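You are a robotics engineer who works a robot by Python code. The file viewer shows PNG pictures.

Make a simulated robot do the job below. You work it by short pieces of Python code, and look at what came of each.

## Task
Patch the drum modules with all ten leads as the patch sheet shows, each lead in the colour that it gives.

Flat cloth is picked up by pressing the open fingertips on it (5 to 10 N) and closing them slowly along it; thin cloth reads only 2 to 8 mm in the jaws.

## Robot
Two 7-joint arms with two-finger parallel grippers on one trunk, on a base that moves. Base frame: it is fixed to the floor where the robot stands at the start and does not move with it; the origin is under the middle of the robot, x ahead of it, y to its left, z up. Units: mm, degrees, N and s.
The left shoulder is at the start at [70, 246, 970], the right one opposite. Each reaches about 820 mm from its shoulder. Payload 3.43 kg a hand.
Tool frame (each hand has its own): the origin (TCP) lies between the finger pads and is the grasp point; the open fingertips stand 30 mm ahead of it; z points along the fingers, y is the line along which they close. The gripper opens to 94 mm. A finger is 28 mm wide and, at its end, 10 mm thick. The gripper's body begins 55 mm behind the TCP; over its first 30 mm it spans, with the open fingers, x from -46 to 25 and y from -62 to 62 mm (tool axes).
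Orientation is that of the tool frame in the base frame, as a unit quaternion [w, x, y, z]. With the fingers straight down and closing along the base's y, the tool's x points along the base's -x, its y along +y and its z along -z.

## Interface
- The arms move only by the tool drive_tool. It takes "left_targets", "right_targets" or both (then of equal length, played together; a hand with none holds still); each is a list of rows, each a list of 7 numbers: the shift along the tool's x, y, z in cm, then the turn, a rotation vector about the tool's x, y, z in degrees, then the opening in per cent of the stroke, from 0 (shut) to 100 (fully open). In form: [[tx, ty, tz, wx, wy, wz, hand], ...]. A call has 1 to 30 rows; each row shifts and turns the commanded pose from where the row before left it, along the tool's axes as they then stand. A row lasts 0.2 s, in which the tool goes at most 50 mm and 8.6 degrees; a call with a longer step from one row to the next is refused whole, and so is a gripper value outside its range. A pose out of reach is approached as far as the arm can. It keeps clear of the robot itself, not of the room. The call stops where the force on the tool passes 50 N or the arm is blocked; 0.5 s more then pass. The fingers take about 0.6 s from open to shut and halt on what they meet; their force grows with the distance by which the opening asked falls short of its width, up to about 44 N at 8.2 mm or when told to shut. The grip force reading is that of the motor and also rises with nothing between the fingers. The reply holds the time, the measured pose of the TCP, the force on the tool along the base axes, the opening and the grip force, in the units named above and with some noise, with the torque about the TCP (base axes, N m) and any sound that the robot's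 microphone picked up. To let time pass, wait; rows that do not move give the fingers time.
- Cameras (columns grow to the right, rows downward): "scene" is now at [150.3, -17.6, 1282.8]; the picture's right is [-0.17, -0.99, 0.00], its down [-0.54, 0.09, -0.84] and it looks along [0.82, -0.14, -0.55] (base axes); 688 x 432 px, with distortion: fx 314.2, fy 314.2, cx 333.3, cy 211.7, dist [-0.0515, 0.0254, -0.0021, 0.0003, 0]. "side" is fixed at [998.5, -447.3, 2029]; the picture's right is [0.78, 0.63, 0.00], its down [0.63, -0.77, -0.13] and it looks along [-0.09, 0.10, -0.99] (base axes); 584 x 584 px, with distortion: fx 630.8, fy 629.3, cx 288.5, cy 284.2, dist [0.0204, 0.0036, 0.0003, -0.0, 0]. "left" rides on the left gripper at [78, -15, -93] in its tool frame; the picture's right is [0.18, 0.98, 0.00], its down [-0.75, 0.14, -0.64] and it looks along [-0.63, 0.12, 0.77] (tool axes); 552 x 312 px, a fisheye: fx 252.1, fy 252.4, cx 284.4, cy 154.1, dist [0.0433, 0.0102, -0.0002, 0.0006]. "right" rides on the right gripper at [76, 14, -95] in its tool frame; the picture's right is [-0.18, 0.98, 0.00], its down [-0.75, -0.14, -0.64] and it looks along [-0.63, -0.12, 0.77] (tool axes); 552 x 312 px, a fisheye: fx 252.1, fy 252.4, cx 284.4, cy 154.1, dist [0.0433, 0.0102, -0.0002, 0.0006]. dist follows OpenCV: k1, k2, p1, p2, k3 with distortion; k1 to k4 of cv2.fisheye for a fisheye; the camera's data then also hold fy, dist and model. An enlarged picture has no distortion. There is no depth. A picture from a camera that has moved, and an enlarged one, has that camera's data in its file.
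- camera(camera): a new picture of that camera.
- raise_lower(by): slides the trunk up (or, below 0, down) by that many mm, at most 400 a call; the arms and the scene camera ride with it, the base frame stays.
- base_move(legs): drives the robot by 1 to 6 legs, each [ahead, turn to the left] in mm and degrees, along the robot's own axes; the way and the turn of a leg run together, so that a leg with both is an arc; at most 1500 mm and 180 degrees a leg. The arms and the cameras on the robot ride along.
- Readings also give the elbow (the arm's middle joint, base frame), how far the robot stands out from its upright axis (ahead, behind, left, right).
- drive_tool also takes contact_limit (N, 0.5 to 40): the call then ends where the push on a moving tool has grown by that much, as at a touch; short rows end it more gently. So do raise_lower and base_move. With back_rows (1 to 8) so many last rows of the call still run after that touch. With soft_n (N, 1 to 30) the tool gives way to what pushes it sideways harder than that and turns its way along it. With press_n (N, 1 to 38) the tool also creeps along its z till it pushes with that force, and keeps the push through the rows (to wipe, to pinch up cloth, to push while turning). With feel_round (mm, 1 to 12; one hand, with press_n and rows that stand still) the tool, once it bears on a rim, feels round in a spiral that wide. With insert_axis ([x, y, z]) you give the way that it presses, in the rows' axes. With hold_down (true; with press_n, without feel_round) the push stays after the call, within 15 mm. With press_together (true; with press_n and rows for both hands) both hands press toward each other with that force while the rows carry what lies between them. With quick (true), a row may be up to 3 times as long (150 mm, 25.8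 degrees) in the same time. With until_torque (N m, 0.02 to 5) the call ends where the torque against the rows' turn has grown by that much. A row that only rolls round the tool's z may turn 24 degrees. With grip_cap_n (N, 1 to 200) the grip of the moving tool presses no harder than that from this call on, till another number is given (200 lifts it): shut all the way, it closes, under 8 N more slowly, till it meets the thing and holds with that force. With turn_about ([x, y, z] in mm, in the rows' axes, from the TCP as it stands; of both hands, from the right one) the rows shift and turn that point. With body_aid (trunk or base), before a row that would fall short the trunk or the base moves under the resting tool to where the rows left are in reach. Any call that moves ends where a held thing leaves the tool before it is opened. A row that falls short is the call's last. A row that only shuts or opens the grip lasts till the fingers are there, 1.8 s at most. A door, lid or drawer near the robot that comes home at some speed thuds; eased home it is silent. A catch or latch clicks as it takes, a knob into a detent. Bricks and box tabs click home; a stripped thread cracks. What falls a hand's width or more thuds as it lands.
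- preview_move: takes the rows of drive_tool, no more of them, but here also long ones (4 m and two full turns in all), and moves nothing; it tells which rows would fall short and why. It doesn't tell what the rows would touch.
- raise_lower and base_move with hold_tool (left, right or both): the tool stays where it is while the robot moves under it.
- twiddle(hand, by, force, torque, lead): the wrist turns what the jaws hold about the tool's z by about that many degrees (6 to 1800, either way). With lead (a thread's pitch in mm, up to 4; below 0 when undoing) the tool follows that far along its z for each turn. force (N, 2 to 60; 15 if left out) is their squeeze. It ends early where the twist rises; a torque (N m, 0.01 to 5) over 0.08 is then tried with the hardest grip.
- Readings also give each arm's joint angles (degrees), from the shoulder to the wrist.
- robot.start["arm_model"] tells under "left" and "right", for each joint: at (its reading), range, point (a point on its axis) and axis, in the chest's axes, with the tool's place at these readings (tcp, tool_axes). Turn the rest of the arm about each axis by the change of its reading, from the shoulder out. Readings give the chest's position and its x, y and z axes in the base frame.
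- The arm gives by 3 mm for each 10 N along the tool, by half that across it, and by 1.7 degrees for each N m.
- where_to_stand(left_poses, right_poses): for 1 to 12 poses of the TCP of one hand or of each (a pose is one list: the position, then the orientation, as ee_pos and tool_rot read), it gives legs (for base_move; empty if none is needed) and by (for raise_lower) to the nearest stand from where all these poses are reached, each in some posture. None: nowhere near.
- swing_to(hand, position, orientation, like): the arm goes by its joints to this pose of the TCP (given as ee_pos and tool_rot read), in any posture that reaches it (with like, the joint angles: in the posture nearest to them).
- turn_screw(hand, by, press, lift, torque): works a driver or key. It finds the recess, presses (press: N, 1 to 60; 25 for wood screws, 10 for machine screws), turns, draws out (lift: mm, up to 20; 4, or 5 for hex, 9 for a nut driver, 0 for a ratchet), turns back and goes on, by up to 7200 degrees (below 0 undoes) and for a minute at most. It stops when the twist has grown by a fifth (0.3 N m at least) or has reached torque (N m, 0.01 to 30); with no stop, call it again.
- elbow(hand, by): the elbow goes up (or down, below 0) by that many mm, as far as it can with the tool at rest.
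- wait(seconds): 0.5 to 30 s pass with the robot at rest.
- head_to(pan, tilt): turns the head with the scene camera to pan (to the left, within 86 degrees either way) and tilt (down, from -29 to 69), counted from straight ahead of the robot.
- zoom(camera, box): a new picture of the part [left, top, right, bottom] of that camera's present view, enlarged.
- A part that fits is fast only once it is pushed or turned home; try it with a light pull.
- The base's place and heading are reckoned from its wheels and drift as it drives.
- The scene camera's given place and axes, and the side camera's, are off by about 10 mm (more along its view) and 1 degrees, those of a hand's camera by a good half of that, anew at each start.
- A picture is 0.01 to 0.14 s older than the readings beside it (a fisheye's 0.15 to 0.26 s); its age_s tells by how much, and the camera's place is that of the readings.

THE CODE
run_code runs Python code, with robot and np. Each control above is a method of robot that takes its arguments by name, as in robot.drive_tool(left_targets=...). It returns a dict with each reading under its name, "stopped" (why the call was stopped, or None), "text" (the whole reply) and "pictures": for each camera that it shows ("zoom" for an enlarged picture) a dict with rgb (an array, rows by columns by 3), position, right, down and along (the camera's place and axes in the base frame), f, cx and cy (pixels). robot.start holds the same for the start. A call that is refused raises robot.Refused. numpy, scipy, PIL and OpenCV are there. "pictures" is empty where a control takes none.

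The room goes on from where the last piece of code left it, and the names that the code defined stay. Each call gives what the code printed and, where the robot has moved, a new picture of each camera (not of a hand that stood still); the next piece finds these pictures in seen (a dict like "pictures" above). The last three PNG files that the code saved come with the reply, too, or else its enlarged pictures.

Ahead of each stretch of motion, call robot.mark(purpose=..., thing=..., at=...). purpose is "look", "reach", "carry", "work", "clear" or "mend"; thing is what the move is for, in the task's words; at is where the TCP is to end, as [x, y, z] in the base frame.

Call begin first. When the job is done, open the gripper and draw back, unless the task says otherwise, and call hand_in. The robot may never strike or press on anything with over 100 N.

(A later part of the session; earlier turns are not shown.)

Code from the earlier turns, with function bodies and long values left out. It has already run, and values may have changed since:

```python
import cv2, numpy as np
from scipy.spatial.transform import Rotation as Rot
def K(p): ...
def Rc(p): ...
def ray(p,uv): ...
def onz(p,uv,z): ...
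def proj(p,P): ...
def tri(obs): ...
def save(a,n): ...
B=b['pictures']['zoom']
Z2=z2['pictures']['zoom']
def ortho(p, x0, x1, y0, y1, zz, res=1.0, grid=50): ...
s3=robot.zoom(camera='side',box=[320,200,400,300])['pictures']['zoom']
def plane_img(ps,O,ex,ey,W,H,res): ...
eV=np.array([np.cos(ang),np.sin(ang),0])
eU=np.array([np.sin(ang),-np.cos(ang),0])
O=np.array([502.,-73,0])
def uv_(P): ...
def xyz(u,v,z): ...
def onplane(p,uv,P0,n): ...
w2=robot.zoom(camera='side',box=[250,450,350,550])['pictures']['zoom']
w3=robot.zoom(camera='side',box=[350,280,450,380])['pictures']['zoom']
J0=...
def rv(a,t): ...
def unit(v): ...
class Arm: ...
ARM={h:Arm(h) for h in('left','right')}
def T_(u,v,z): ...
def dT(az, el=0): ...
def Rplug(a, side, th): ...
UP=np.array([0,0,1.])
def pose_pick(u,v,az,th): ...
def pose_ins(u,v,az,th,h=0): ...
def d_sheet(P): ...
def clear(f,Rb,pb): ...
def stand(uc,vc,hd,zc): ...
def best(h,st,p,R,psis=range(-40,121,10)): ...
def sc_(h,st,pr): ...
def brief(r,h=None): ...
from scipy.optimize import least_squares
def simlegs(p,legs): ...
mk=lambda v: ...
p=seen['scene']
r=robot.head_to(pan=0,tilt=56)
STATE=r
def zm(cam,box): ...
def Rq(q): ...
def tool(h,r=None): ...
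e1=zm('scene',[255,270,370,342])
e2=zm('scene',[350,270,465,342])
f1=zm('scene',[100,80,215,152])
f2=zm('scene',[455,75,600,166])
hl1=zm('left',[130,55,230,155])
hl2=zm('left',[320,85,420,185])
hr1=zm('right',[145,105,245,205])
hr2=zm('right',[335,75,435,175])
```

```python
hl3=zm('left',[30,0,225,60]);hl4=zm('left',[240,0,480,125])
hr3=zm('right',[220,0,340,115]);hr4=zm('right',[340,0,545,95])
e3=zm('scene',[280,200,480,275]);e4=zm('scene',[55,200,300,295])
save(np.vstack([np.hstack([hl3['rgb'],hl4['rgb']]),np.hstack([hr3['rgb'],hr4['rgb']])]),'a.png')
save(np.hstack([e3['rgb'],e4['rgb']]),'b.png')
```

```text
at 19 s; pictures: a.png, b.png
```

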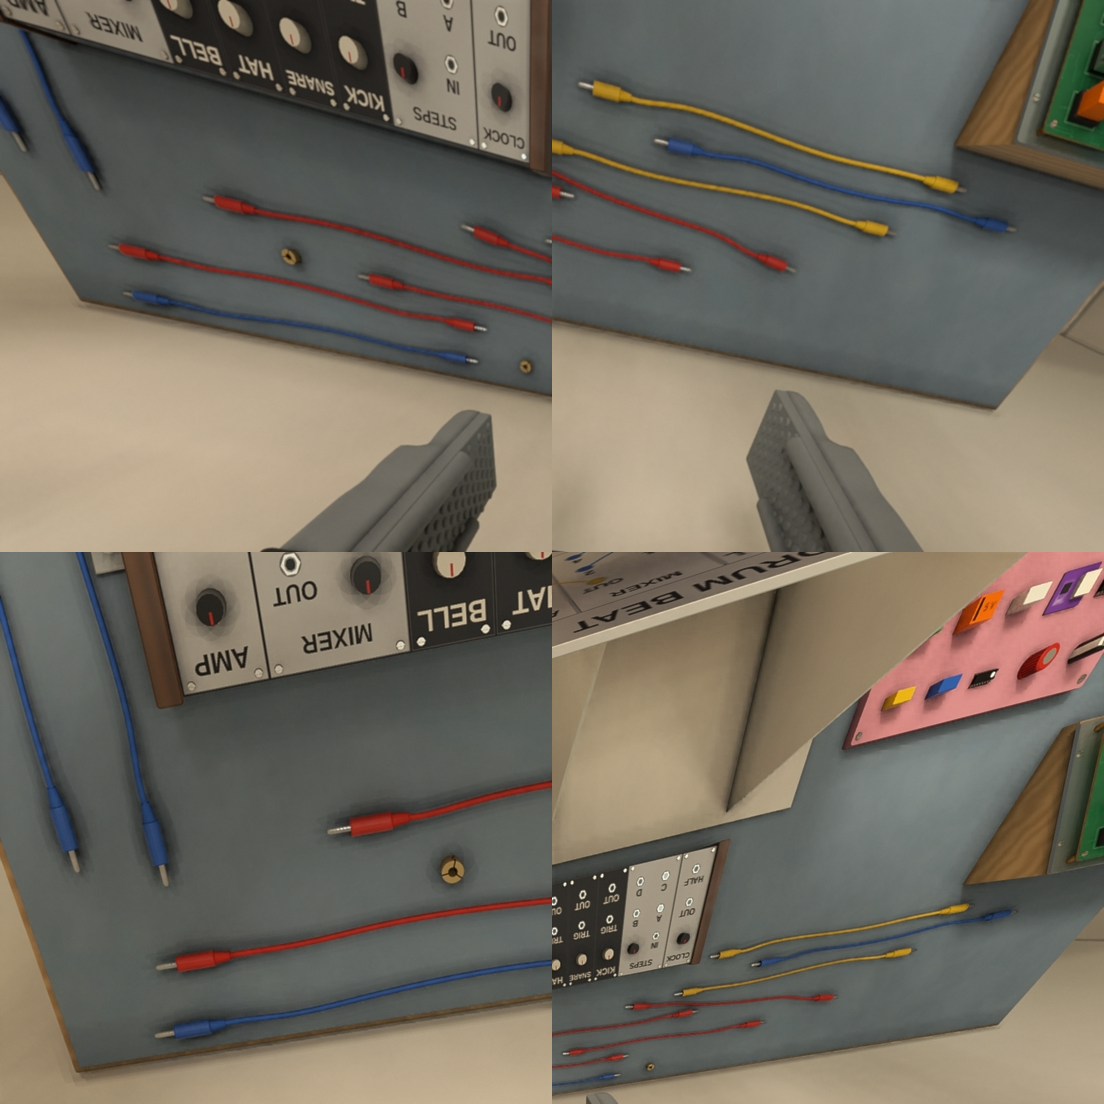

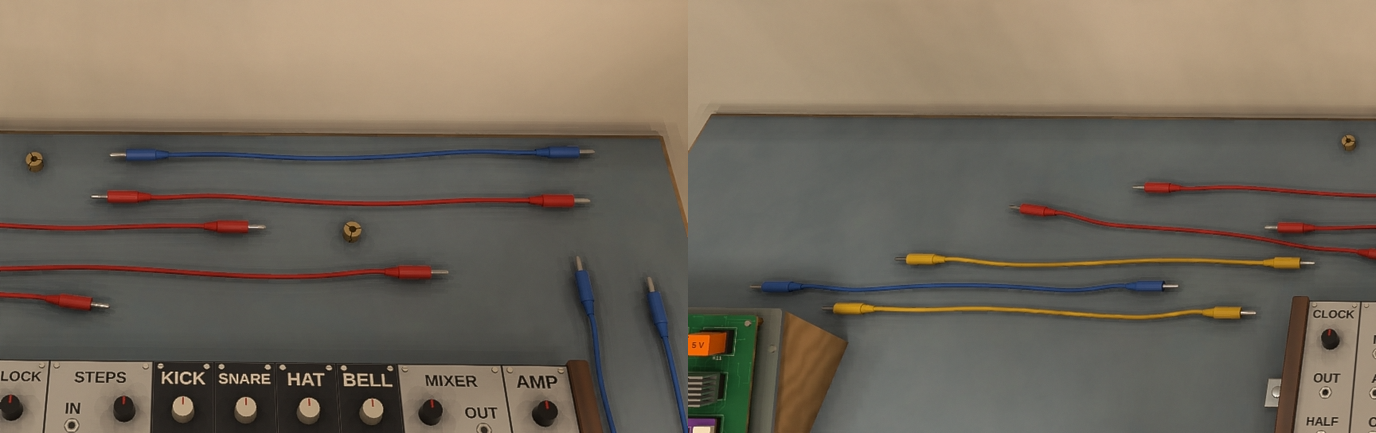

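```python
from scipy import ndimage as ndi
OBS=[]  # (cam, meta, landmark, uv, sigma_px, toolpose)
def meta(p): return {k:v for k,v in p.items() if k!='rgb'}
def add(cam,p,d,sig=1.5,tp=None):
    for k,uv in d.items(): OBS.append((cam,meta(p),k,np.array(uv,float),sig,tp))
def hole(p,uv,rad):
    g=p['rgb'].astype(float).mean(2);uv=np.array(uv,float)
    for it in range(4):
        Y,X=np.mgrid[:g.shape[0],:g.shape[1]];m=np.hypot(X-uv[0],Y-uv[1])<rad
        lo,hi=np.percentile(g[m],[10,90]);w=np.clip(((lo+hi)/2-g)/(hi-lo)*4+.5,0,1)*m
        uv=np.array([(w*X).sum(),(w*Y).sum()])/w.sum()
    return uv
JN=[k for k in J0 if not k.startswith('k_')]
for k in JN:
    p,u=J0[k];add('side',p,{k:hole(p,u,10 if p is not Z2 else 4.5)},0.7)
sj={'CLK':(162,255),'HALF':(152,351),'IN':(277,171),'A':(271,257),'C':(263,352),'B':(363,258),'D':(358,354),'KT':(467,259),'KO':(466,355),'ST':(579,260),'SO':(581,356)}
add('scene',e1,{k:hole(e1,u,9.5) for k,u in sj.items()},0.7)
sj={'HT':(814,260),'HO':(818,355),'BT':(925,261),'BO':(932,357),'M1':(1029,262),'M3':(1040,358),'MOUT':(1109,178),'M2':(1121,264),'M4':(1135,359),'MAIN':(1230,265),'CUE':(1248,361)}
add('scene',e2,{k:hole(e2,(u[0]-688,u[1]),9.5) for k,u in sj.items()},0.7)
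add('left',hl3,{'R3r':(203,198),'R4r':(108,245),'B2r':(122,294),'B2l':(478,361),'R4l':(486,329),'R2r':(359,277),'R1r':(462,228),'B3b':(101,191),'B4b':(25,151),'col2':(291,257),'col1':(526,367),'IN':(451,64),'CLK':(501,16)})
add('left',hl4,{'Y1r':(27,85),'Y1l':(415,190),'B1r':(102,141),'B1l':(465,230),'Y2l':(344,236),'R1l':(246,270),'R2l':(139,269),'R3l':(21,195)})
add('right',hr3,{'B4b':(77,320),'B3b':(167,334),'R3r':(327,280),'R4r':(156,415),'B2r':(156,483),'col2':(452,319),'MOUT':(290,12)})
add('right',hr4,{'Y1r':(159,405),'B1r':(199,413),'Y2r':(122,442),'CLK':(137,350),'HALF':(144,317),'C':(114,323),'D':(88,329),'KO':(60,335),'col1':(98,515)},1.2)
add('right',hr2,{'B2l':(299,54),'col1':(416,25)})
add('scene',e3,{'B2l':(109,155),'B2r':(595,152),'R4l':(91,197),'R4r':(592,201),'R2r':(266,227),'R3r':(449,272),'R1r':(110,306),'B3b':(578,255),'B4b':(649,276),'col1':(34,160),'col2':(352,230)})
add('scene',e4,{'R2l':(444,187),'R1l':(321,207),'R3l':(577,228),'Y2l':(207,259),'Y2r':(627,264),'B1l':(62,287),'B1r':(491,286),'Y1l':(134,309),'Y1r':(568,313)})
add('side',B,{'B1r':(200,420),'Y2l':(399,178),'R1l':(399,298),'R2l':(346,425),'Y1l':(382,103),'B1l':(448,49)})
add('side',s3,{'Y1r':(239,153),'Y2r':(281,344),'R1r':(152,560),'R3l':(453,278)})
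add('side',w2,{'R4r':(98,205),'B2r':(192,323)});add('side',w3,{'R4l':(184,201),'B2l':(262,299),'col1':(342,139)});add('side',Z2,{'R2r':(479,426),'R3r':(342,542),'col2':(426,493)})
tl,tr=tool('left'),tool('right')
add('left',hl1,{'F+-':(344,147),'F--':(360,353)},3,tl);add('left',hl2,{'F++':(214,114),'F-+':(131,308)},3,tl)
add('right',hr1,{'F+-':(301,112),'F--':(390,291)},3,tr);add('right',hr2,{'F++':(163,136),'F-+':(157,346)},3,tr)
add('scene',f1,{'F++':(227,357),'F-+':(261,288),'F+-':(589,353)},3,tl);add('scene',f2,{'F++':(101,353),'F+-':(522,349),'F--':(472,267)},3,tr)
CAMS=['side','scene','left','right'];CAL={c:np.zeros(6) for c in CAMS}
def corr(p,c):
    c=CAL[c] if isinstance(c,str) else c
    R=Rc(p);U,_,Vt=np.linalg.svd(R);R=U@Vt;q=dict(p);R2=Rot.from_rotvec(np.radians(c[3:6])).as_matrix()@R
    q['position']=np.array(p['position'],float)+c[:3]@R;q['right'],q['down'],q['along']=R2;return q
def pin_(p,P):
    c=Rc(p)@(P-p['position']);return c[:2]/c[2]*p['f']+[p['cx'],p['cy']]
LM={}
def BA(verbose=True):
    global ZJ,ZT,FG
    names=sorted({o[2] for o in OBS if not o[2].startswith('F')})
    for n in names:
        if n not in LM:
            o=[o for o in OBS if o[2]==n][0];LM[n]=onz(corr(o[1],o[0]),o[3],838 if n in JN else 803)
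    pics={id(o[1]):o for o in OBS}
    x0=np.r_[np.concatenate([CAL[c] for c in CAMS]),838,803,14,47.5,30,np.concatenate([LM[n] for n in names])]
    def res(x):
        cal={c:x[6*i:6*i+6] for i,c in enumerate(CAMS)};L=dict(zip(names,x[29:].reshape(-1,3)));out=[];cache={}
        for cam,m,k,uv,sg,tp in OBS:
            key=(cam,tuple(m['position']),m['cx'],m['cy'])
            if key not in cache: cache[key]=corr(m,cal[cam])
            P=tp[0]+tp[1]@np.array([x[26]*(1 if k[1]=='+' else -1),x[27]*(1 if k[2]=='+' else -1),x[28]]) if k.startswith('F') else L[k]
            out+=list((pin_(cache[key],P)-uv)/sg)
        for n in names:
            if n in JN: out.append((L[n][2]-x[24])/0.1)
            elif not n.startswith('col'): out.append((L[n][2]-x[25])/0.7)
        for c in CAMS: out+=list(cal[c]/(np.array([10,10,15,1,1,1])*(1 if c in('side','scene') else .55)))
        out+=[(x[26]-14)/.5,(x[27]-47.3)/.5,(x[28]-30)/.5]
        return np.array(out)
    s=least_squares(res,x0,loss='soft_l1',x_scale='jac');x=s.x
    for i,c in enumerate(CAMS): CAL[c]=x[6*i:6*i+6]
    LM.update(dict(zip(names,x[29:].reshape(-1,3))));ZJ,ZT,FG=x[24],x[25],x[26:29]
    rr=res(x)[:2*len(OBS)].reshape(-1,2)
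    if verbose:
        print({c:CAL[c].round(2).tolist() for c in CAMS},'ZJ,ZT,FG',x[24:29].round(2),'rms',np.sqrt((rr**2).mean()).round(2))
        print([(o[0],o[2],(r_*o[4]).round(1).tolist()) for o,r_ in zip(OBS,rr) if np.abs(r_).max()>2])
BA()
for k in LM: print(k,uv_(LM[k]).round(1).tolist(),end='; ')
```

```text
{'side': [0.71, 0.28, -5.48, -0.25, 0.06, 0.13], 'scene': [5.04, 4.66, -4.86, -0.36, 0.24, -0.61], 'left': [6.54, 9.65, 9.2, -0.46, -0.09, -0.16], 'right': [0.87, -7.49, 5.5, 0.28, -0.19, -0.45]} ZJ,ZT,FG [845.49 803.48  13.72  47.56  29.98] rms 0.38
[('right', 'F-+', [-0.6, -8.7])]
A [221.3, 320.5, 845.5]; B [255.4, 320.6, 845.5]; B1l [-363.4, 420.2, 803.5]; B1r [29.5, 426.6, 803.5]; B2l [229.9, 589.8, 803.6]; B2r [622.1, 596.8, 803.6]; B3b [590.2, 502.9, 803.2]; B4b [640.6, 485.4, 803.5]; BO [417.1, 286.8, 845.5]; BT [417.0, 320.9, 845.5]; C [221.4, 286.5, 845.5]; CLK [181.3, 320.5, 845.5]; CUE [529.6, 287.1, 845.5]; D [255.5, 286.6, 845.5]; HALF [181.3, 286.4, 845.5]; HO [376.1, 286.7, 845.5]; HT [376.0, 320.7, 845.5]; IN [221.3, 352.6, 845.5]; KO [294.0, 286.5, 845.5]; KT [293.9, 320.7, 845.5]; M1 [455.5, 321.0, 845.5]; M2 [489.5, 321.0, 845.5]; M3 [455.6, 286.9, 845.5]; M4 [489.6, 287.0, 845.5]; MAIN [529.5, 321.1, 845.5]; MOUT [489.5, 353.0, 845.5]; R1l [-152.4, 504.9, 803.5]; R1r [237.8, 456.8, 803.5]; R2l [-36.3, 527.8, 803.5]; R2r [354.5, 525.6, 803.4]; R3l [99.4, 486.4, 803.5]; R3r [491.1, 487.7, 803.5]; R4l [217.6, 550.1, 803.5]; R4r [609.6, 550.8, 803.6]; SO [335.1, 286.7, 845.5]; ST [335.0, 320.7, 845.5]; Y1l [-288.7, 400.4, 803.5]; Y1r [104.4, 402.3, 803.4]; Y2l [-241.1, 449.8, 803.5]; Y2r [151.5, 450.9, 803.3]; col1 [170.5, 582.1, 807.4]; col2 [421.1, 521.5, 805.5];
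at 19 s; pictures: none, as the robot has not moved
```

```python
from scipy.spatial.transform import Slerp
from scipy.interpolate import CubicSpline, PchipInterpolator
RT=np.c_[eV,-eU,UP]   # table frame -> base
def toT(P): return (np.array(P,float)-O)@RT
def dB(az,el=0): return RT@dT(az,el)
def chest(r=None):
    r=r or STATE;Rb=np.array(r['chest axes'],float).T;U,_,Vt=np.linalg.svd(Rb);return U@Vt,np.array(r['chest position'],float)
def stT(): Rb,pb=chest();return RT.T@Rb,toT(pb)
def iks(h,p,R,psis):
    Rb,pb=chest();return ARM[h].ik(Rb.T@(p-pb),Rb.T@R,psis)
def fkB(h,q):
    Rb,pb=chest();f=ARM[h].fk(q);return Rb@f['p']+pb,Rb@f['R']
def clr(h,q): return clear(ARM[h].fk(q),*stT())
def show_ik(h,pose,psis=(0,20,40,60,80)):
    for ps,q in iks(h,*pose,psis):
        if q[0]>0: print('  psi',ps,q.round().astype(int).tolist(),'clear',round(clr(h,q)))
CORNER=np.array([-14.,0,30]);PIN=14.5;BACK=17.
ZTAB=798.5
def pickpose(tip,a,th,h=0.5,back=BACK):
    a=unit([a[0],a[1],0]);R=Rplug(a,UP,th);c=np.array([tip[0],tip[1],ZTAB+h])-a*(PIN+back);return c-R@CORNER,R
def tip_tool(th,h=0.5,back=BACK):
    t=np.radians(th);a=np.array([np.sin(t),0,np.cos(t)]);n=np.array([np.cos(t),0,-np.sin(t)]);return CORNER+a*(PIN+back)+n*(5-h),a
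def inspose(j,az,th,dz,tt=None):
    R=Rplug(-UP,dB(az),th);tt=tip_tool(th)[0] if tt is None else tt;return LM[j]+UP*dz-R@tt,R
for h in ARM:
    q=STATE[h+'_joint angles'];print(h,(fkB(h,q)[0]-tool(h)[0]).round(1))
print('B4b');show_ik('right',pickpose(LM['B4b'],dB(0),30))
for az in(0,30):
    print('M4',az);show_ik('right',inspose('M4',az,30,0))
print('B4f');show_ik('right',pickpose(xyz(645,110,0),dB(180),30))
print('HO');show_ik('right',inspose('HO',0,30,0))
print(robot.preview_move(right_targets=[[0,0,20,0,0,0,50]]))
```

```text
left [ 0.1 -0.8 -0.4]
right [0.3 0.1 0.2]
B4b
  psi 0 [95, 27, -2, 112, -50, 91, 145] clear 34
  psi 20 [94, 44, 8, 112, -55, 82, 134] clear 34
  psi 40 [86, 61, 24, 112, 162, -71, -17] clear 34
  psi 40 [86, 61, 24, 112, -57, 71, 124] clear 34
  psi 60 [54, 74, 64, 112, 154, -59, -35] clear 34
  psi 60 [54, 74, 64, 112, -58, 59, 113] clear 34
M4 0
  psi 0 [123, -7, 5, 115, 19, -44, -166] clear 107
  psi 20 [120, 10, 14, 115, -12, -47, -141] clear 111
  psi 20 [120, 10, 14, 115, 144, 47, 15] clear 111
  psi 40 [114, 27, 25, 115, -34, -58, -120] clear 113
  psi 40 [114, 27, 25, 115, 115, 58, 29] clear 113
  psi 60 [102, 42, 41, 115, -46, -74, -104] clear 114
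  psi 60 [102, 42, 41, 115, 92, 74, 34] clear 114
  psi 80 [81, 53, 66, 115, -53, -93, -93] clear 114
  psi 80 [81, 53, 66, 115, 71, 93, 31] clear 114
M4 30
  psi 0 [124, 1, -1, 119, 36, -40, -165] clear 111
  psi 20 [123, 20, 8, 119, -1, -37, -137] clear 115
  psi 20 [123, 20, 8, 119, 160, 37, 24] clear 115
  psi 40 [118, 37, 18, 119, -31, -46, -110] clear 118
  psi 40 [118, 37, 18, 119, 125, 46, 46] clear 118
  psi 60 [107, 54, 35, 119, -48, -61, -92] clear 118
  psi 60 [107, 54, 35, 119, 99, 61, 55] clear 118
  psi 80 [79, 65, 68, 119, -56, -80, -80] clear 118
  psi 80 [79, 65, 68, 119, 78, 80, 55] clear 118
B4f
  psi 0 [97, 23, -3, 105, -7, -61, 20] clear 34
  psi 0 [97, 23, -3, 105, 140, 61, 168] clear 34
  psi 20 [96, 39, 9, 105, -26, -71, 38] clear 34
  psi 40 [88, 55, 25, 105, -38, -86, 53] clear 34
  psi 60 [65, 68, 57, 105, -45, -104, 66] clear 34
  psi 80 [17, 70, 113, 105, -46, -126, 79] clear 34
  psi 80 [17, 70, 113, 105, 45, 126, 170] clear 34
HO
  psi 0 [124, -22, 14, 107, 33, -50, -158] clear 101
  psi 20 [118, -6, 23, 107, 2, -48, -136] clear 101
  psi 20 [118, -6, 23, 107, 157, 48, 19] clear 101
  psi 40 [110, 9, 34, 107, -23, -55, -114] clear 100
  psi 40 [110, 9, 34, 107, 128, 55, 37] clear 100
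  psi 60 [98, 22, 48, 107, -40, -69, -97] clear 98
  psi 60 [98, 22, 48, 107, 103, 69, 45] clear 98
  psi 80 [83, 32, 65, 107, -49, -86, -85] clear 95
  psi 80 [83, 32, 65, 107, 80, 86, 45] clear 95
{'stopped': None, 'text': 'every row is in reach', 'every row is in reach': '', 'pictures': {}}
at 19 s; pictures: scene, side
```

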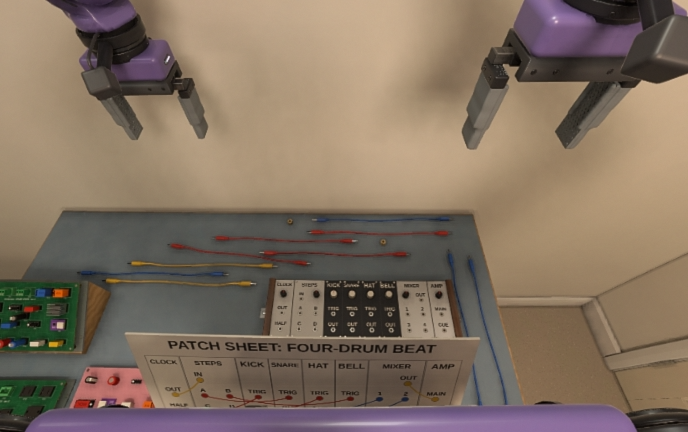

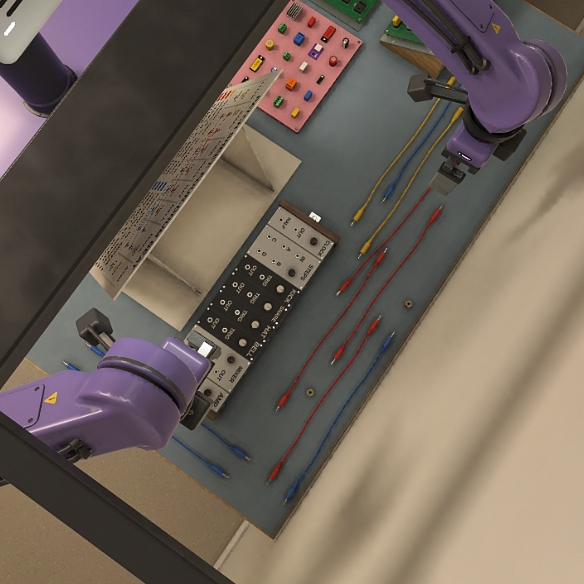

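```python
CMD={};HAND={'left':100.,'right':100.}
def upd(r):
    global STATE;STATE=r;return r
def quat(R): q=Rot.from_matrix(R).as_quat();return [float(q[3]),float(q[0]),float(q[1]),float(q[2])]
def jpath_info(h,q0,q1,n=12):
    for t in np.linspace(0,1,n):
        q=np.array(q0)*(1-t)+np.array(q1)*t;p,R=fkB(h,q);print('  ',uv_(p).round().astype(int),'cam',uv_(p+R@[77,0,-94]).round().astype(int),'clr',round(clr(h,q)))
def pick_q(h,pose,psi,sign):
    s=[q for ps,q in iks(h,*pose,[psi]) if np.sign(q[5])==sign and abs(q[2])<110]
    return s[0] if s else None
def plan(h,wps,step=40.,rot=8.0,ease=True,start=None):
    """smooth path through waypoint poses -> list of poses, one a row"""
    p0,R0=start or tool(h);P=np.array([p0]+[w[0] for w in wps]);Rs=Rot.from_matrix([R0]+[w[1] for w in wps])
    d=np.maximum(np.linalg.norm(np.diff(P,axis=0),axis=1)/step,np.degrees((Rs[:-1].inv()*Rs[1:]).magnitude())/rot)+1e-6
    s=np.r_[0,np.cumsum(d)];fp=PchipInterpolator(s,P) if len(s)>2 else (lambda t:P[0]+np.outer(t/s[-1],P[1]-P[0]));fr=Slerp(s,Rs)
    t=np.linspace(0,s[-1],400);PP=fp(t);RR=fr(t)
    dd=np.r_[0,np.cumsum(np.maximum(np.linalg.norm(np.diff(PP,axis=0),axis=1)/step,np.degrees((RR[:-1].inv()*RR[1:]).magnitude())/rot)+1e-9)]
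    n=max(1,int(np.ceil(dd[-1]+(1 if ease and dd[-1]>1.5 else 0))));w=np.ones(n)
    if ease and n>2: w[0]=w[-1]=.5
    tt=np.clip(np.interp(np.cumsum(w)/w.sum()*dd[-1],dd,t),0,s[-1])
    return list(zip(fp(tt),fr(tt).as_matrix()))
def rows_of(h,poses,hand=None,start=None):
    p,R=start or tool(h);rows=[];n=len(poses)
    hs=np.full(n,HAND[h]) if hand is None else (np.full(n,float(hand)) if np.isscalar(hand) else hand)
    for (p1,R1),g in zip(poses,hs):
        rows.append([float(x) for x in np.r_[R.T@(p1-p)/10,np.degrees(Rot.from_matrix(R.T@R1).as_rotvec()),g]]);p,R=p1,R1
    return rows
def track(h,poses,q=None,verbose=True):
    """nearest-joint-step prediction of the posture along a path"""
    q=np.array(STATE[h+'_joint angles'] if q is None else q,float);ps=ARM[h].psi(q);worst=1e9;log=[]
    for p,R in poses:
        c=iks(h,p,R,ps+np.arange(-12,12.1,1.5))
        if not c: print('no ik at',uv_(p).round());return None
        ps,qn=min(c,key=lambda x:np.sum((x[1]-q)**2));jump=np.abs(qn-q).max();q=qn;cl=clr(h,q);worst=min(worst,cl);log.append((uv_(p).round().astype(int).tolist(),round(ps),q.round().astype(int).tolist(),round(jump),round(cl)))
    if verbose:
        for l in log[::max(1,len(log)//6)]+[log[-1]]: print('  ',l)
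    print('rows',len(poses),'worst clearance',round(worst),'max joint step',max(l[3] for l in log));return q
def rep(h,r,goal=None):
    p,R=tool(h,r);q=r[h+'_joint angles']
    s='%s uvz %s F %s w %.1f grip %.1f q %s psi %.0f clr %.0f'%(h,uv_(p).round(1).tolist(),r[h+'_force'],r[h+'_width'],r[h+'_finger_force'],np.round(q).astype(int).tolist(),ARM[h].psi(q),clr(h,q))
    if goal: s+=' err %s %.1fdeg'%((uv_(p)-uv_(goal[0])).round(1).tolist(),np.degrees(Rot.from_matrix(R.T@goal[1]).magnitude()))
    extra=[l for l in r['text'].split('\n') if not any(l.startswith(x) for x in('left_','right_','clock','trunk t','robot x','stands','chest','head pan'))]
    print(s,'| stopped:',r['stopped'],extra or '')
def run(h,poses,hand=None,**kw):
    rows=rows_of(h,poses,hand)
    for i in range(0,len(rows),30):
        r=upd(robot.drive_tool(**{h+'_targets':rows[i:i+30]},**kw));HAND[h]=rows[i:i+30][-1][6]
        if r['stopped']: break
    rep(h,r,poses[-1]);return r
def go(h,wps,hand=None,step=40,rot=8,**kw): return run(h,plan(h,wps,step,rot),hand,**kw)
def swing(h,pose,q):
    r=upd(robot.swing_to(hand=h,position=[float(x) for x in pose[0]],orientation=quat(pose[1]),like=[float(x) for x in q]));rep(h,r,pose);return r
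def shift(pose,d): return pose[0]+np.array(d,float),pose[1]
pk=pickpose(LM['B4b'],dB(0),30);pre=shift(pk,UP*110)
q1=pick_q('right',pre,45,1);print(q1.round());jpath_info('right',STATE['right_joint angles'],q1)
```

```text
[131.  66.  -8. 132. -48.  64. 118.]
   [ 495  376 1328] cam [ 496  299 1422] clr 118
   [ 541  424 1285] cam [ 494  345 1365] clr 118
   [ 588  463 1246] cam [ 504  397 1305] clr 118
   [ 631  491 1210] cam [ 525  447 1251] clr 113
   [ 667  512 1177] cam [ 552  489 1207] clr 98
   [ 694  526 1145] cam [ 577  516 1175] clr 91
   [ 710  534 1113] cam [ 595  528 1152] clr 91
   [ 714  533 1080] cam [ 606  522 1134] clr 98
   [ 708  525 1044] cam [ 613  502 1117] clr 113
   [ 693  506 1007] cam [ 621  470 1098] clr 118
   [669 476 970] cam [ 630  432 1077] clr 118
   [641 435 936] cam [ 641  392 1050] clr 118
at 19 s; pictures: none, as the robot has not moved
```

```python
robot.mark(purpose='reach',thing='blue lead',at=pk[0].round().tolist())
pre=shift(pk,UP*80);q1=pick_q('right',pre,42,1)
r=swing('right',pre,q1);print(r['clock'],r['chest position'])
```

```text
right uvz [641.2, 434.6, 906.2] F [0.2, -0.7, 0.9] w 94.1 grip 0.1 q [118, 66, 1, 127, -51, 67, 120] psi 43 clr 115 err [0.6, -0.4, 0.1] 0.2deg | stopped: None 
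23.8 [525.5, -374.3, 1253.3]
at 24 s; pictures: scene, right, side
```

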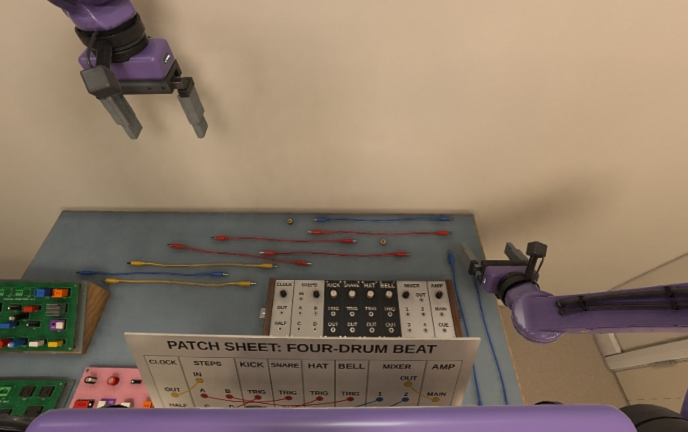

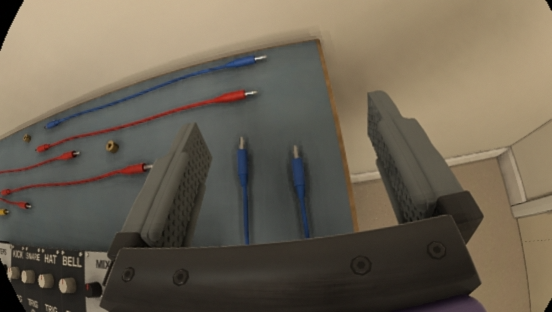

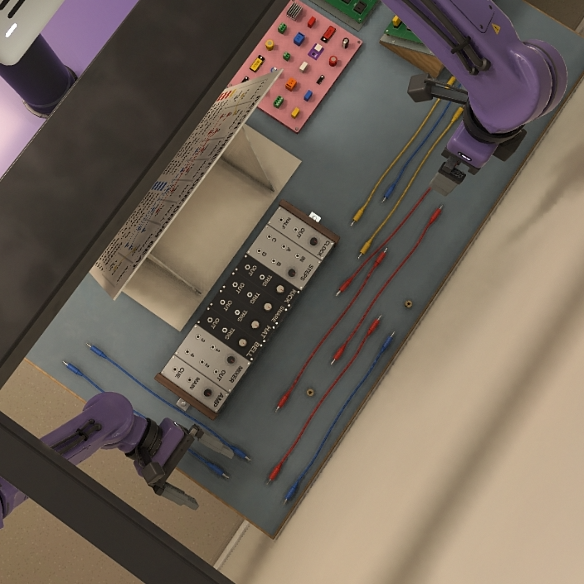

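```python
n1=zm('right',[220,120,330,230]);n2=zm('right',[195,35,290,130]);n3=zm('right',[0,110,170,300])
n4=zm('side',[170,415,270,515]);n5=zm('scene',[440,225,560,300])
save(np.hstack([n1['rgb'],n2['rgb']]),'a.png');save(np.hstack([n3['rgb'],n4['rgb'][:552]]),'b.png');save(n5['rgb'],'c.png')
for p_,ks in((n1,['B3b','B4b']),(n2,['R4r','B2r'])):
    print({k:pin_(corr(p_,'right'),LM[k]).round(1).tolist() for k in ks})
```

```text
{'B3b': [105.2, 86.8], 'B4b': [364.9, 129.1]}
{'R4r': [365.6, 351.8], 'B2r': [410.1, 155.2]}
at 24 s; pictures: a.png, b.png, c.png
```

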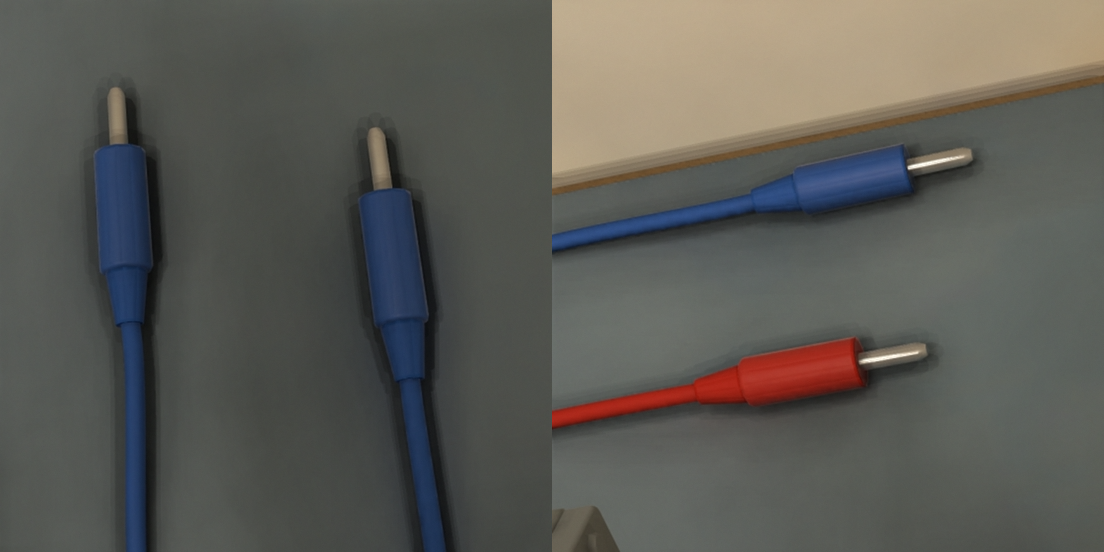

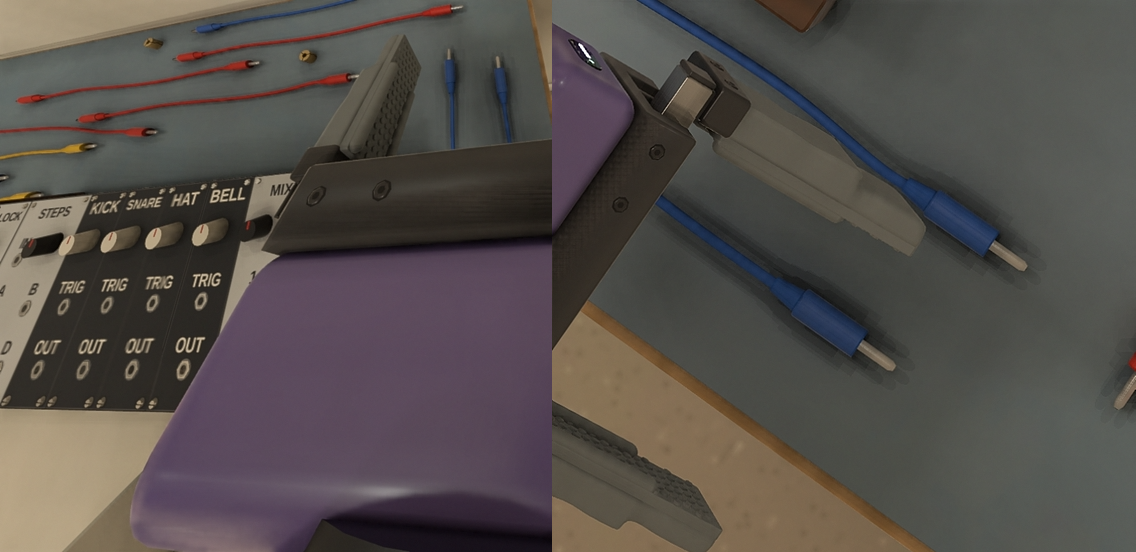

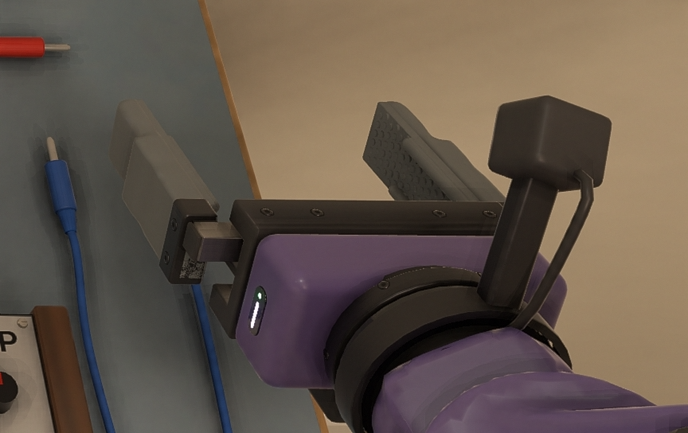

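```python
add('right',n1,{'B3b':(116,87),'B4b':(375,127)},2);add('right',n2,{'B2r':(421,155),'R4r':(377,350)},2)
add('right',n3,{'KT':(63,307),'ST':(107,305),'HT':(152,303),'BT':(201,301),'KO':(37,369),'SO':(83,369),'HO':(131,369),'BO':(183,369),'B':(24,308),'R2r':(260,63),'R1r':(159,132),'col2':(308,55),'col1':(152,42)},1.2)
add('side',n4,{'B3b':(475,268),'B4b':(343,368)});add('side',n4,{'F+-':(357,255)},2,tool('right'));add('scene',n5,{'F++':(378,102),'F-+':(362,157)},2,tool('right'))
BA()
pc=corr(n2,'right');pts=onz(pc,[(377,350),(309,363),(190,385),(143,393)],ZT);print('pin,barrel,taper',np.linalg.norm(np.diff(pts,axis=0),axis=1).round(1))
pc=corr(n1,'right');pts=onz(pc,[(375,127),(384,192),(401,323),(409,379)],ZT);print(np.linalg.norm(np.diff(pts,axis=0),axis=1).round(1))
print('dia',np.linalg.norm(np.diff(onz(pc,[(366,260),(422,253)],ZT),axis=0)),'cable',np.linalg.norm(np.diff(onz(pc,[(408,450),(430,448)],ZT-3),axis=0)),'pin',np.linalg.norm(np.diff(onz(pc,[(370,160),(388,158)],ZT),axis=0)))
for k in('B4b','B3b','M4','HO','CLK'):print(k,uv_(LM[k]).round(1))
```

```text
{'side': [-1.88, -6.7, -7.35, 0.1, -0.04, 0.18], 'scene': [4.65, 4.19, -5.22, -0.3, 0.18, -0.58], 'left': [6.51, 9.72, 9.68, -0.51, -0.1, -0.14], 'right': [0.85, -7.26, 6.12, 0.23, -0.14, -0.39]} ZJ,ZT,FG [844.79 801.96  13.64  47.4   29.89] rms 0.45
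[('right', 'F-+', [1.4, -9.5])]
pin,barrel,taper [14.1 25.  10. ]
[13.1 24.9 10.1]
dia 10.31004713466023 cable 3.8703158518280474 pin 3.4111426543974286
B4b [642.  485.8 802.1]
B3b [591.6 502.9 801.8]
M4 [490.5 286.7 844.8]
HO [376.7 286.4 844.8]
CLK [181.7 320.2 844.8]
at 24 s; pictures: none, as the robot has not moved
```

```python
from scipy.optimize import minimize
PIN=14.;BAR=25.;RB=5.1
def cmask(rgb,col):
    f=rgb.astype(float)+4;r,g,b=f[...,0],f[...,1],f[...,2]
    if col=='B': s=((b-r)/(b+r)-0.22)/0.12
    elif col=='R': s=((r-g)/(r+g)-0.25)/0.15
    else: s=np.minimum(((g-b)/(g+b)-0.30)/0.15,(r-b)/(r+b)*5)
    return np.clip(s+.5,0,1)
def projp(p,P):
    c=(np.atleast_2d(P)-p['position'])@Rc(p).T;return c[:,:2]/c[:,2:]*p['f']+[p['cx'],p['cy']]
def hulls(p,tip,a,segs):
    e1=unit(np.cross(a,[.3,.5,.8]));e2=np.cross(a,e1);t=np.linspace(0,2*np.pi,24,endpoint=False);c=np.outer(np.cos(t),e1)+np.outer(np.sin(t),e2)
    return [cv2.convexHull(projp(p,np.r_[tip-a*s0+c*r0,tip-a*s1+c*r1]).astype(np.float32)).reshape(-1,2) for s0,r0,s1,r1 in segs]
SEG=[(PIN,RB,PIN+BAR,RB),(PIN+BAR,4.1,PIN+BAR+10,2.5)];PSEG=[(0,1.0,1.5,1.75),(1.5,1.75,PIN,1.75)]
def sil(p,tip,a,segs,box,ss=3):
    im=np.zeros(((box[3]-box[1])*ss,(box[2]-box[0])*ss),np.uint8)
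    for h_ in hulls(p,tip,a,segs): cv2.fillConvexPoly(im,np.round((((h_-box[:2])+.5)*ss-.5)*16).astype(np.int32),255,8,4)
    return cv2.resize(im,(box[2]-box[0],box[3]-box[1]),interpolation=cv2.INTER_AREA)/255.
def axis_(az,el=0): return dB(az,el)
def fitplug(pics,col,tip,az,el=0,free3=False):
    tip=np.array(tip,float);x=np.r_[tip,az,el]
    for it in range(3):
        D=[]
        for p in pics:
            a=axis_(x[3],x[4]);big=[(PIN-4-3*(it==0),RB+4-it,PIN+BAR+8,RB+4-it)];hh=hulls(p,x[:3],a,big)[0];H_,W_=p['rgb'].shape[:2]
            box=np.array([max(0,hh[:,0].min()-3),max(0,hh[:,1].min()-3),min(W_,hh[:,0].max()+3),min(H_,hh[:,1].max()+3)]).astype(int)
            m=cmask(p['rgb'][box[1]:box[3],box[0]:box[2]],col);roi=sil(p,x[:3],a,big,box)>.5;D.append((p,box,m,roi))
        idx=[0,1,2,3,4] if free3 else [0,1,3]
        def cost(y):
            v=x.copy();v[idx]=y;a=axis_(v[3],v[4])
            return sum(np.abs(sil(p,v[:3],a,SEG,box)-m)[roi].mean() for p,box,m,roi in D)/len(D)
        y0=x[idx];st=np.array([2,2,2,5,5.])[idx]/(1+it)
        s=minimize(cost,y0,method='Nelder-Mead',options=dict(initial_simplex=np.vstack([y0,y0+np.diag(st)]),xatol=.03,fatol=1e-4,maxfev=400));x[idx]=s.x
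    print('plug',col,'tip',uv_(x[:3]).round(1).tolist(),'az %.1f el %.1f misfit %.3f'%(x[3],x[4],s.fun));return x[:3],x[3],x[4]
def overlay(p,tip,a,extra=()):
    im=p['rgb'].copy()
    for h_ in hulls(p,tip,a,SEG+PSEG): cv2.polylines(im,[np.round(h_*16).astype(np.int32)],True,(0,255,0),1,cv2.LINE_AA,4)
    for P in extra: cv2.drawMarker(im,tuple(np.round(projp(p,P)[0]).astype(int).tolist()),(255,0,255),0,12,1)
    return im
def look(cam,P,half):
    """enlarged, corrected picture around the point P; half = half width in mm"""
    base=robot.camera(camera=cam)['pictures'][cam];pc=corr(base,cam);u=proj(pc,P);d=np.linalg.norm(P-pc['position']);hw=max(half/d*base['f'],base['rgb'].shape[1]/13)
    asp=base['rgb'].shape[0]/base['rgb'].shape[1] if cam=='scene' else 1
    return corr(zm(cam,[u[0]-hw,u[1]-hw*asp,u[0]+hw,u[1]+hw*asp]),cam)
tip,az,_=fitplug([corr(n1,'right')],'B',LM['B4b'],0)
fitplug([corr(n4,'side')],'B',LM['B4b'],0)
ZTAB=ZT-RB
pk=pickpose(tip,dB(az),30);ps=plan('right',[shift(pk,UP*6)],step=25);track('right',ps)
```

```text
plug B tip [642.1, 485.9, 802.1] az -0.8 el 0.0 misfit 0.055
plug B tip [641.0, 485.3, 802.1] az -1.6 el 0.0 misfit 0.057
   ([641, 435, 897], 42, [114, 65, 3, 126, -52, 68, 121], 4, 104)
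   ([642, 435, 878], 39, [107, 62, 7, 122, -54, 70, 123], 7, 86)
   ([642, 435, 859], 36, [101, 59, 11, 119, -56, 72, 125], 6, 67)
   ([643, 436, 840], 33, [96, 57, 13, 115, -57, 74, 128], 5, 48)
   ([643, 436, 830], 31, [93, 55, 14, 113, -57, 74, 129], 3, 38)
   ([643, 436, 830], 31, [93, 55, 14, 113, -57, 74, 129], 3, 38)
rows 5 worst clearance 38 max joint step 7
at 24 s; pictures: none, as the robot has not moved
```

```python
r=go('right',[shift(pk,UP*5)],hand=24,step=25)
p0=tool('right');ps=[(pk[0]+UP*z,pk[1]) for z in np.arange(4,-4.1,-0.75)]
r=run('right',ps,contact_limit=2.0)
p,R=tool('right');print('corner z',(p+R@CORNER)[2])
v=look('right',p+R@[0,0,35],35);save(overlay(v,tip,dB(az),[p+R@[-14,s*STATE['right_width']/2,30] for s in(1,-1)]),'a.png')
```

```text
right uvz [641.0, 435.8, 829.0] F [0.3, 0.1, 0.1] w 22.8 grip 0.1 q [92, 56, 16, 113, -57, 74, 127] psi 34 clr 37 err [-1.8, -0.1, -0.5] 0.4deg | stopped: None ["right joints allow a turn about the tool's z of: [50.0, -360.0]"]
right uvz [642.9, 436.5, 828.3] F [0.4, -0.8, 0.7] w 22.8 grip 0.0 q [92, 57, 16, 112, -58, 73, 129] psi 33 clr 35 err [0.1, 0.7, 7.3] 0.3deg | stopped: stopped in row 6 (right hand): the force on the tool changed by as much as was asked; the commanded pose now lies on the row's line, as far along as the tool got ["right joints allow a turn about the tool's z of: [50.0, -270.0]", "stopped in row 6 (right hand): the force on the tool changed by as much as was asked; the commanded pose now lies on the row's line, as far along as the tool got"]
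corner z 801.1999871064596
at 27 s; pictures: scene, right, side, a.png
```

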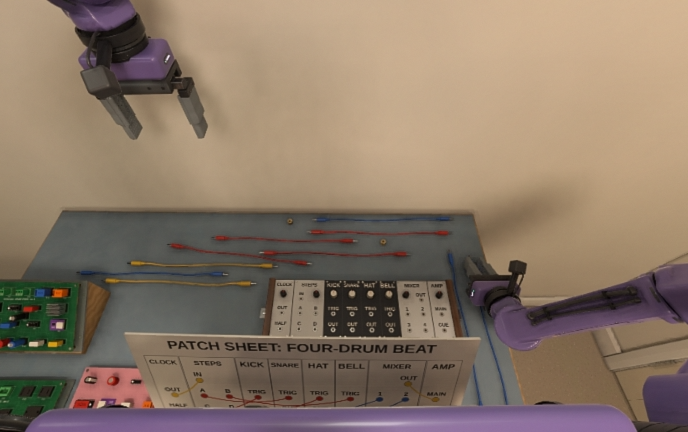

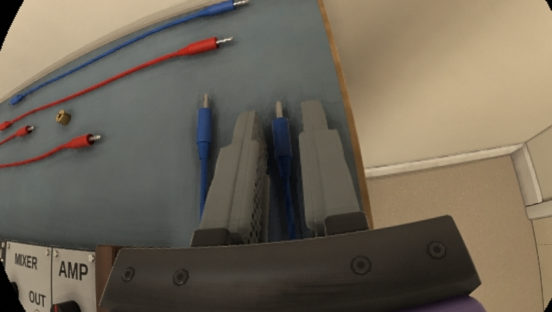

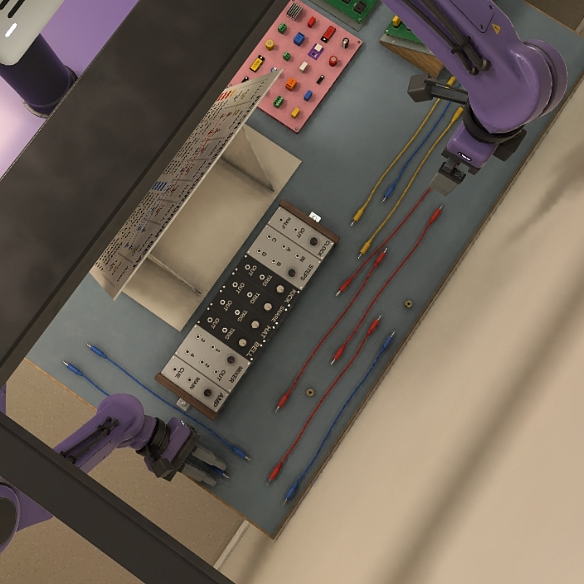

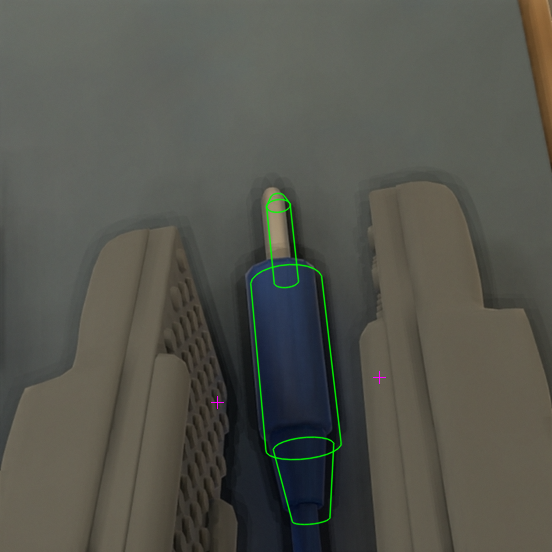

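```python
print(r['text'])
m1=zm('right',[180,70,310,200]);m2=zm('right',[170,0,270,70]);m3=zm('right',[0,90,120,170])
save(np.hstack([m1['rgb'],m2['rgb']]),'a.png');save(m3['rgb'],'b.png')
for p_,ks in((m1,['B3b','B4b']),(m2,['R4r','B2r']),(m3,['R3r','R2r','col2'])):
    print({k:pin_(corr(p_,'right'),LM[k]).round(1).tolist() for k in ks})
```

```text
clock: 27.0
left_ee_pos: [993.7, -73.6, 1233.6]
left_tool_rot: [0.0, -0.052, 0.999, 0.0]
left_force: [0.4, 0.0, 0.4]
left_wrist_torque: [-0.02, 0.02, -0.03]
left_width: 93.8
left_finger_force: 0.1
left_joint angles: [164.3, 3.0, 1.7, 96.8, 19.1, -79.9, 24.9]
left_elbow: [674.9, -96.4, 1520.1]
right_ee_pos: [988.7, -678.8, 828.3]
right_tool_rot: [-0.026, 0.865, 0.04, 0.5]
right_force: [0.4, -0.8, 0.7]
right_wrist_torque: [-0.01, 0.03, 0.02]
right_width: 22.8
right_finger_force: 0.0
right_joint angles: [91.6, 56.8, 16.3, 112.3, -57.7, 72.9, 128.7]
right_elbow: [809.1, -830.2, 1229.1]
right joints allow a turn about the tool's z of: [50.0, -270.0]
trunk travel left (down, up): [-833.0, 7.0]
robot x, y, heading: [525.2, -373.3, 5.7]
stands out: [552.0, 272.0, 312.0, 563.0]
chest position: [525.3, -374.2, 1253.3]
chest axes: [[0.9947, 0.1027, 0.0], [-0.1027, 0.9947, 0.0001], [0.0, -0.0001, 1.0]]
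head pan, tilt: [0.0, 56.1]
stopped in row 6 (right hand): the force on the tool changed by as much as was asked; the commanded pose now lies on the row's line, as far along as the tool got
{'B3b': [131.6, 120.2], 'B4b': [427.8, 159.3]}
{'R4r': [379.1, 335.8], 'B2r': [445.8, 119.3]}
{'R3r': [498.2, 315.6], 'R2r': [227.8, 280.6], 'col2': [356.0, 260.6]}
at 27 s; pictures: a.png, b.png
```

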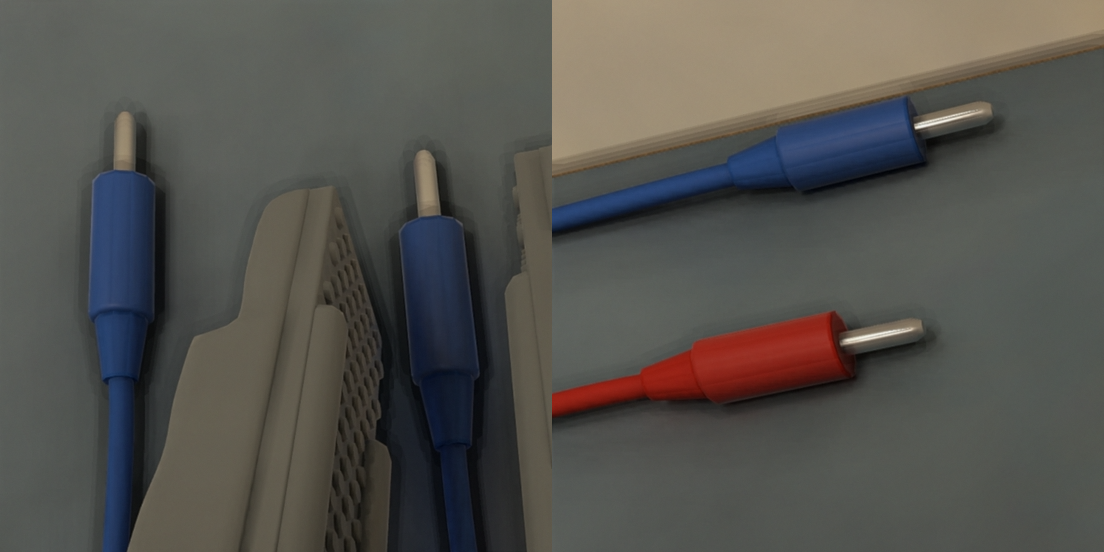

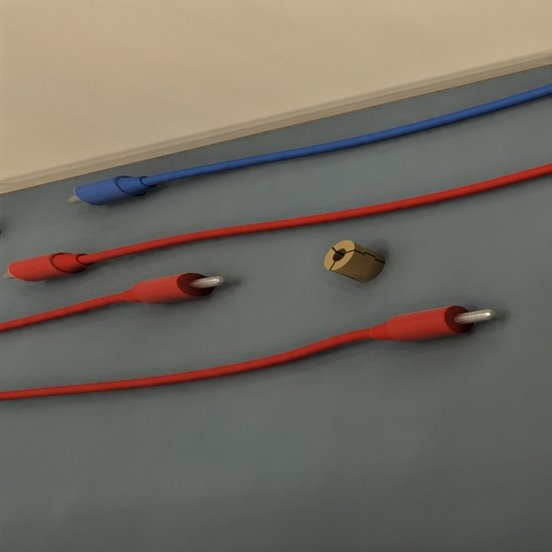

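```python
OBS[:]=[o for o in OBS if not o[2].startswith('col') and not(o[0]=='right' and o[2]=='F-+')]
add('right',m1,{'B3b':(125,111),'B4b':(424,150)},2);add('right',m2,{'B2r':(441,112),'R4r':(372,328)},2);add('right',m3,{'R3r':(494,314),'R2r':(222,281)},2)
from scipy.sparse import lil_matrix
def BA(verbose=True):
    global ZJ,ZT,FG,GRP
    names=sorted({o[2] for o in OBS if not o[2].startswith('F')})
    for n in names:
        if n not in LM:
            o=[o for o in OBS if o[2]==n][0];LM[n]=onz(corr(o[1],o[0]),o[3],ZJ if n in JN else ZT)
    def gk(o):
        if o[5] is not None: return None if o[0] in('left','right') else ('t',)+tuple(o[5][0].round(0))
        return (o[0],)+tuple(np.round(o[1]['position'],1)) if o[0]!='side' else None
    G=sorted({gk(o) for o in OBS if gk(o)},key=str);nl=29+3*len(names)
    x0=np.r_[np.concatenate([CAL[c] for c in CAMS]),ZJ,ZT,14,47.5,30,np.concatenate([LM[n] for n in names]),np.zeros(6*len(G))]
    def res(x):
        cal={c:x[6*i:6*i+6] for i,c in enumerate(CAMS)};L=dict(zip(names,x[29:nl].reshape(-1,3)));g=dict(zip(G,x[nl:].reshape(-1,6)));out=[];cache={}
        for o in OBS:
            cam,m,k,uv,sg,tp=o;kk=gk(o);key=(cam,tuple(m['position']),m['cx'],m['cy'],tp is None)
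            if key not in cache: cache[key]=corr(m,cal[cam]+(g[kk] if kk and tp is None else 0))
            if tp is not None: P=tp[0]+tp[1]@np.array([x[26]*(1 if k[1]=='+' else -1),x[27]*(1 if k[2]=='+' else -1),x[28]])+(g[kk][:3] if kk else 0)
            else: P=L[k]
            out+=list((pin_(cache[key],P)-uv)/sg)
        for n in names:
            if n in JN: out.append((L[n][2]-x[24])/0.1)
            elif not n.startswith('col'): out.append((L[n][2]-x[25])/0.4)
        for c in CAMS: out+=list(cal[c]/(np.array([10,10,15,1,1,1])*(1 if c in('side','scene') else .55)))
        out+=[(x[26]-14)/.5,(x[27]-47.3)/.5,(x[28]-30)/.5]
        out+=list((x[nl:].reshape(-1,6)/[.5,.5,.5,.06,.06,.06]).ravel())
        return np.array(out)
    s=least_squares(res,x0,loss='soft_l1',x_scale='jac',max_nfev=12);x=s.x
    for i,c in enumerate(CAMS): CAL[c]=x[6*i:6*i+6]
    LM.update(dict(zip(names,x[29:nl].reshape(-1,3))));ZJ,ZT,FG=x[24],x[25],x[26:29];GRP=dict(zip(G,x[nl:].reshape(-1,6)))
    rr=res(x)[:2*len(OBS)].reshape(-1,2);cov=np.linalg.inv(s.jac.T@s.jac)
    if verbose:
        print({c:CAL[c].round(2).tolist() for c in CAMS},'ZJ,ZT,FG',x[24:29].round(2),'sd',np.sqrt(np.diag(cov)[24:26]).round(2),'rms',np.sqrt((rr**2).mean()).round(2))
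        print([(o[0],o[2],(r_*o[4]).round(1).tolist()) for o,r_ in zip(OBS,rr) if np.abs(r_).max()>2]);print([(k[0],v.round(2).tolist()) for k,v in GRP.items()])
BA()
for k in('B4b','B3b','M4','HO','CLK'):print(k,uv_(LM[k]).round(1))
print([robot.camera(camera='right')['pictures']['right']['position'].tolist() for i in range(3)])
```

```text
{'side': [-1.16, -5.06, -6.74, 0.03, 0.01, 0.2], 'scene': [5.1, 4.04, -5.22, -0.29, 0.22, -0.59], 'left': [6.59, 9.86, 9.47, -0.54, -0.08, -0.09], 'right': [0.92, -6.95, 5.65, 0.18, -0.15, -0.43]} ZJ,ZT,FG [845.56 803.13  13.59  47.49  29.87] sd [1.04 1.13] rms 0.38
[]
[('left', [0.0, -0.05, 0.0, -0.01, 0.0, -0.0]), ('right', [-0.11, 0.24, -0.03, 0.04, 0.03, 0.01]), ('right', [-0.59, -0.01, -0.1, -0.02, 0.0, 0.01]), ('right', [0.13, 0.67, 0.29, 0.01, -0.01, -0.01]), ('scene', [0.22, -0.07, -0.02, -0.01, -0.01, 0.02]), ('t', [0.05, -0.22, 0.25, -0.0, -0.0, -0.0]), ('t', [0.28, 0.15, -0.02, -0.0, -0.0, -0.0]), ('t', [-0.08, -0.12, -0.15, 0.0, 0.0, 0.0])]
B4b [641.8 485.6 803.2]
B3b [591.4 502.7 803.1]
M4 [490.7 286.9 845.6]
HO [377.  286.5 845.6]
CLK [182.1 320.1 845.6]
[[946.7, -699.1, 940.6], [946.7, -699.1, 940.6], [946.7, -699.1, 940.6]]
at 27 s; pictures: none, as the robot has not moved
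```

```python
def down_tool(h): return [float(x) for x in tool(h)[1].T@(-UP)]
r=upd(robot.drive_tool(right_targets=[[0,0,0,0,0,0,24]]*5,press_n=2.5,insert_axis=down_tool('right')));rep('right',r)
p,R=tool('right');print('corner',uv_(p+R@CORNER).round(1),r['right_wrist_torque'],r['clock'])
```

```text
right uvz [642.9, 436.4, 828.2] F [0.2, -0.3, 3.1] w 22.8 grip 0.1 q [91, 57, 16, 112, -58, 73, 129] psi 33 clr 35 | stopped: None ["right joints allow a turn about the tool's z of: [50.0, -270.0]"]
corner [642.4 455.5 801.1] [-0.06, -0.05, 0.03] 28.1
at 28 s; pictures: scene, side
```

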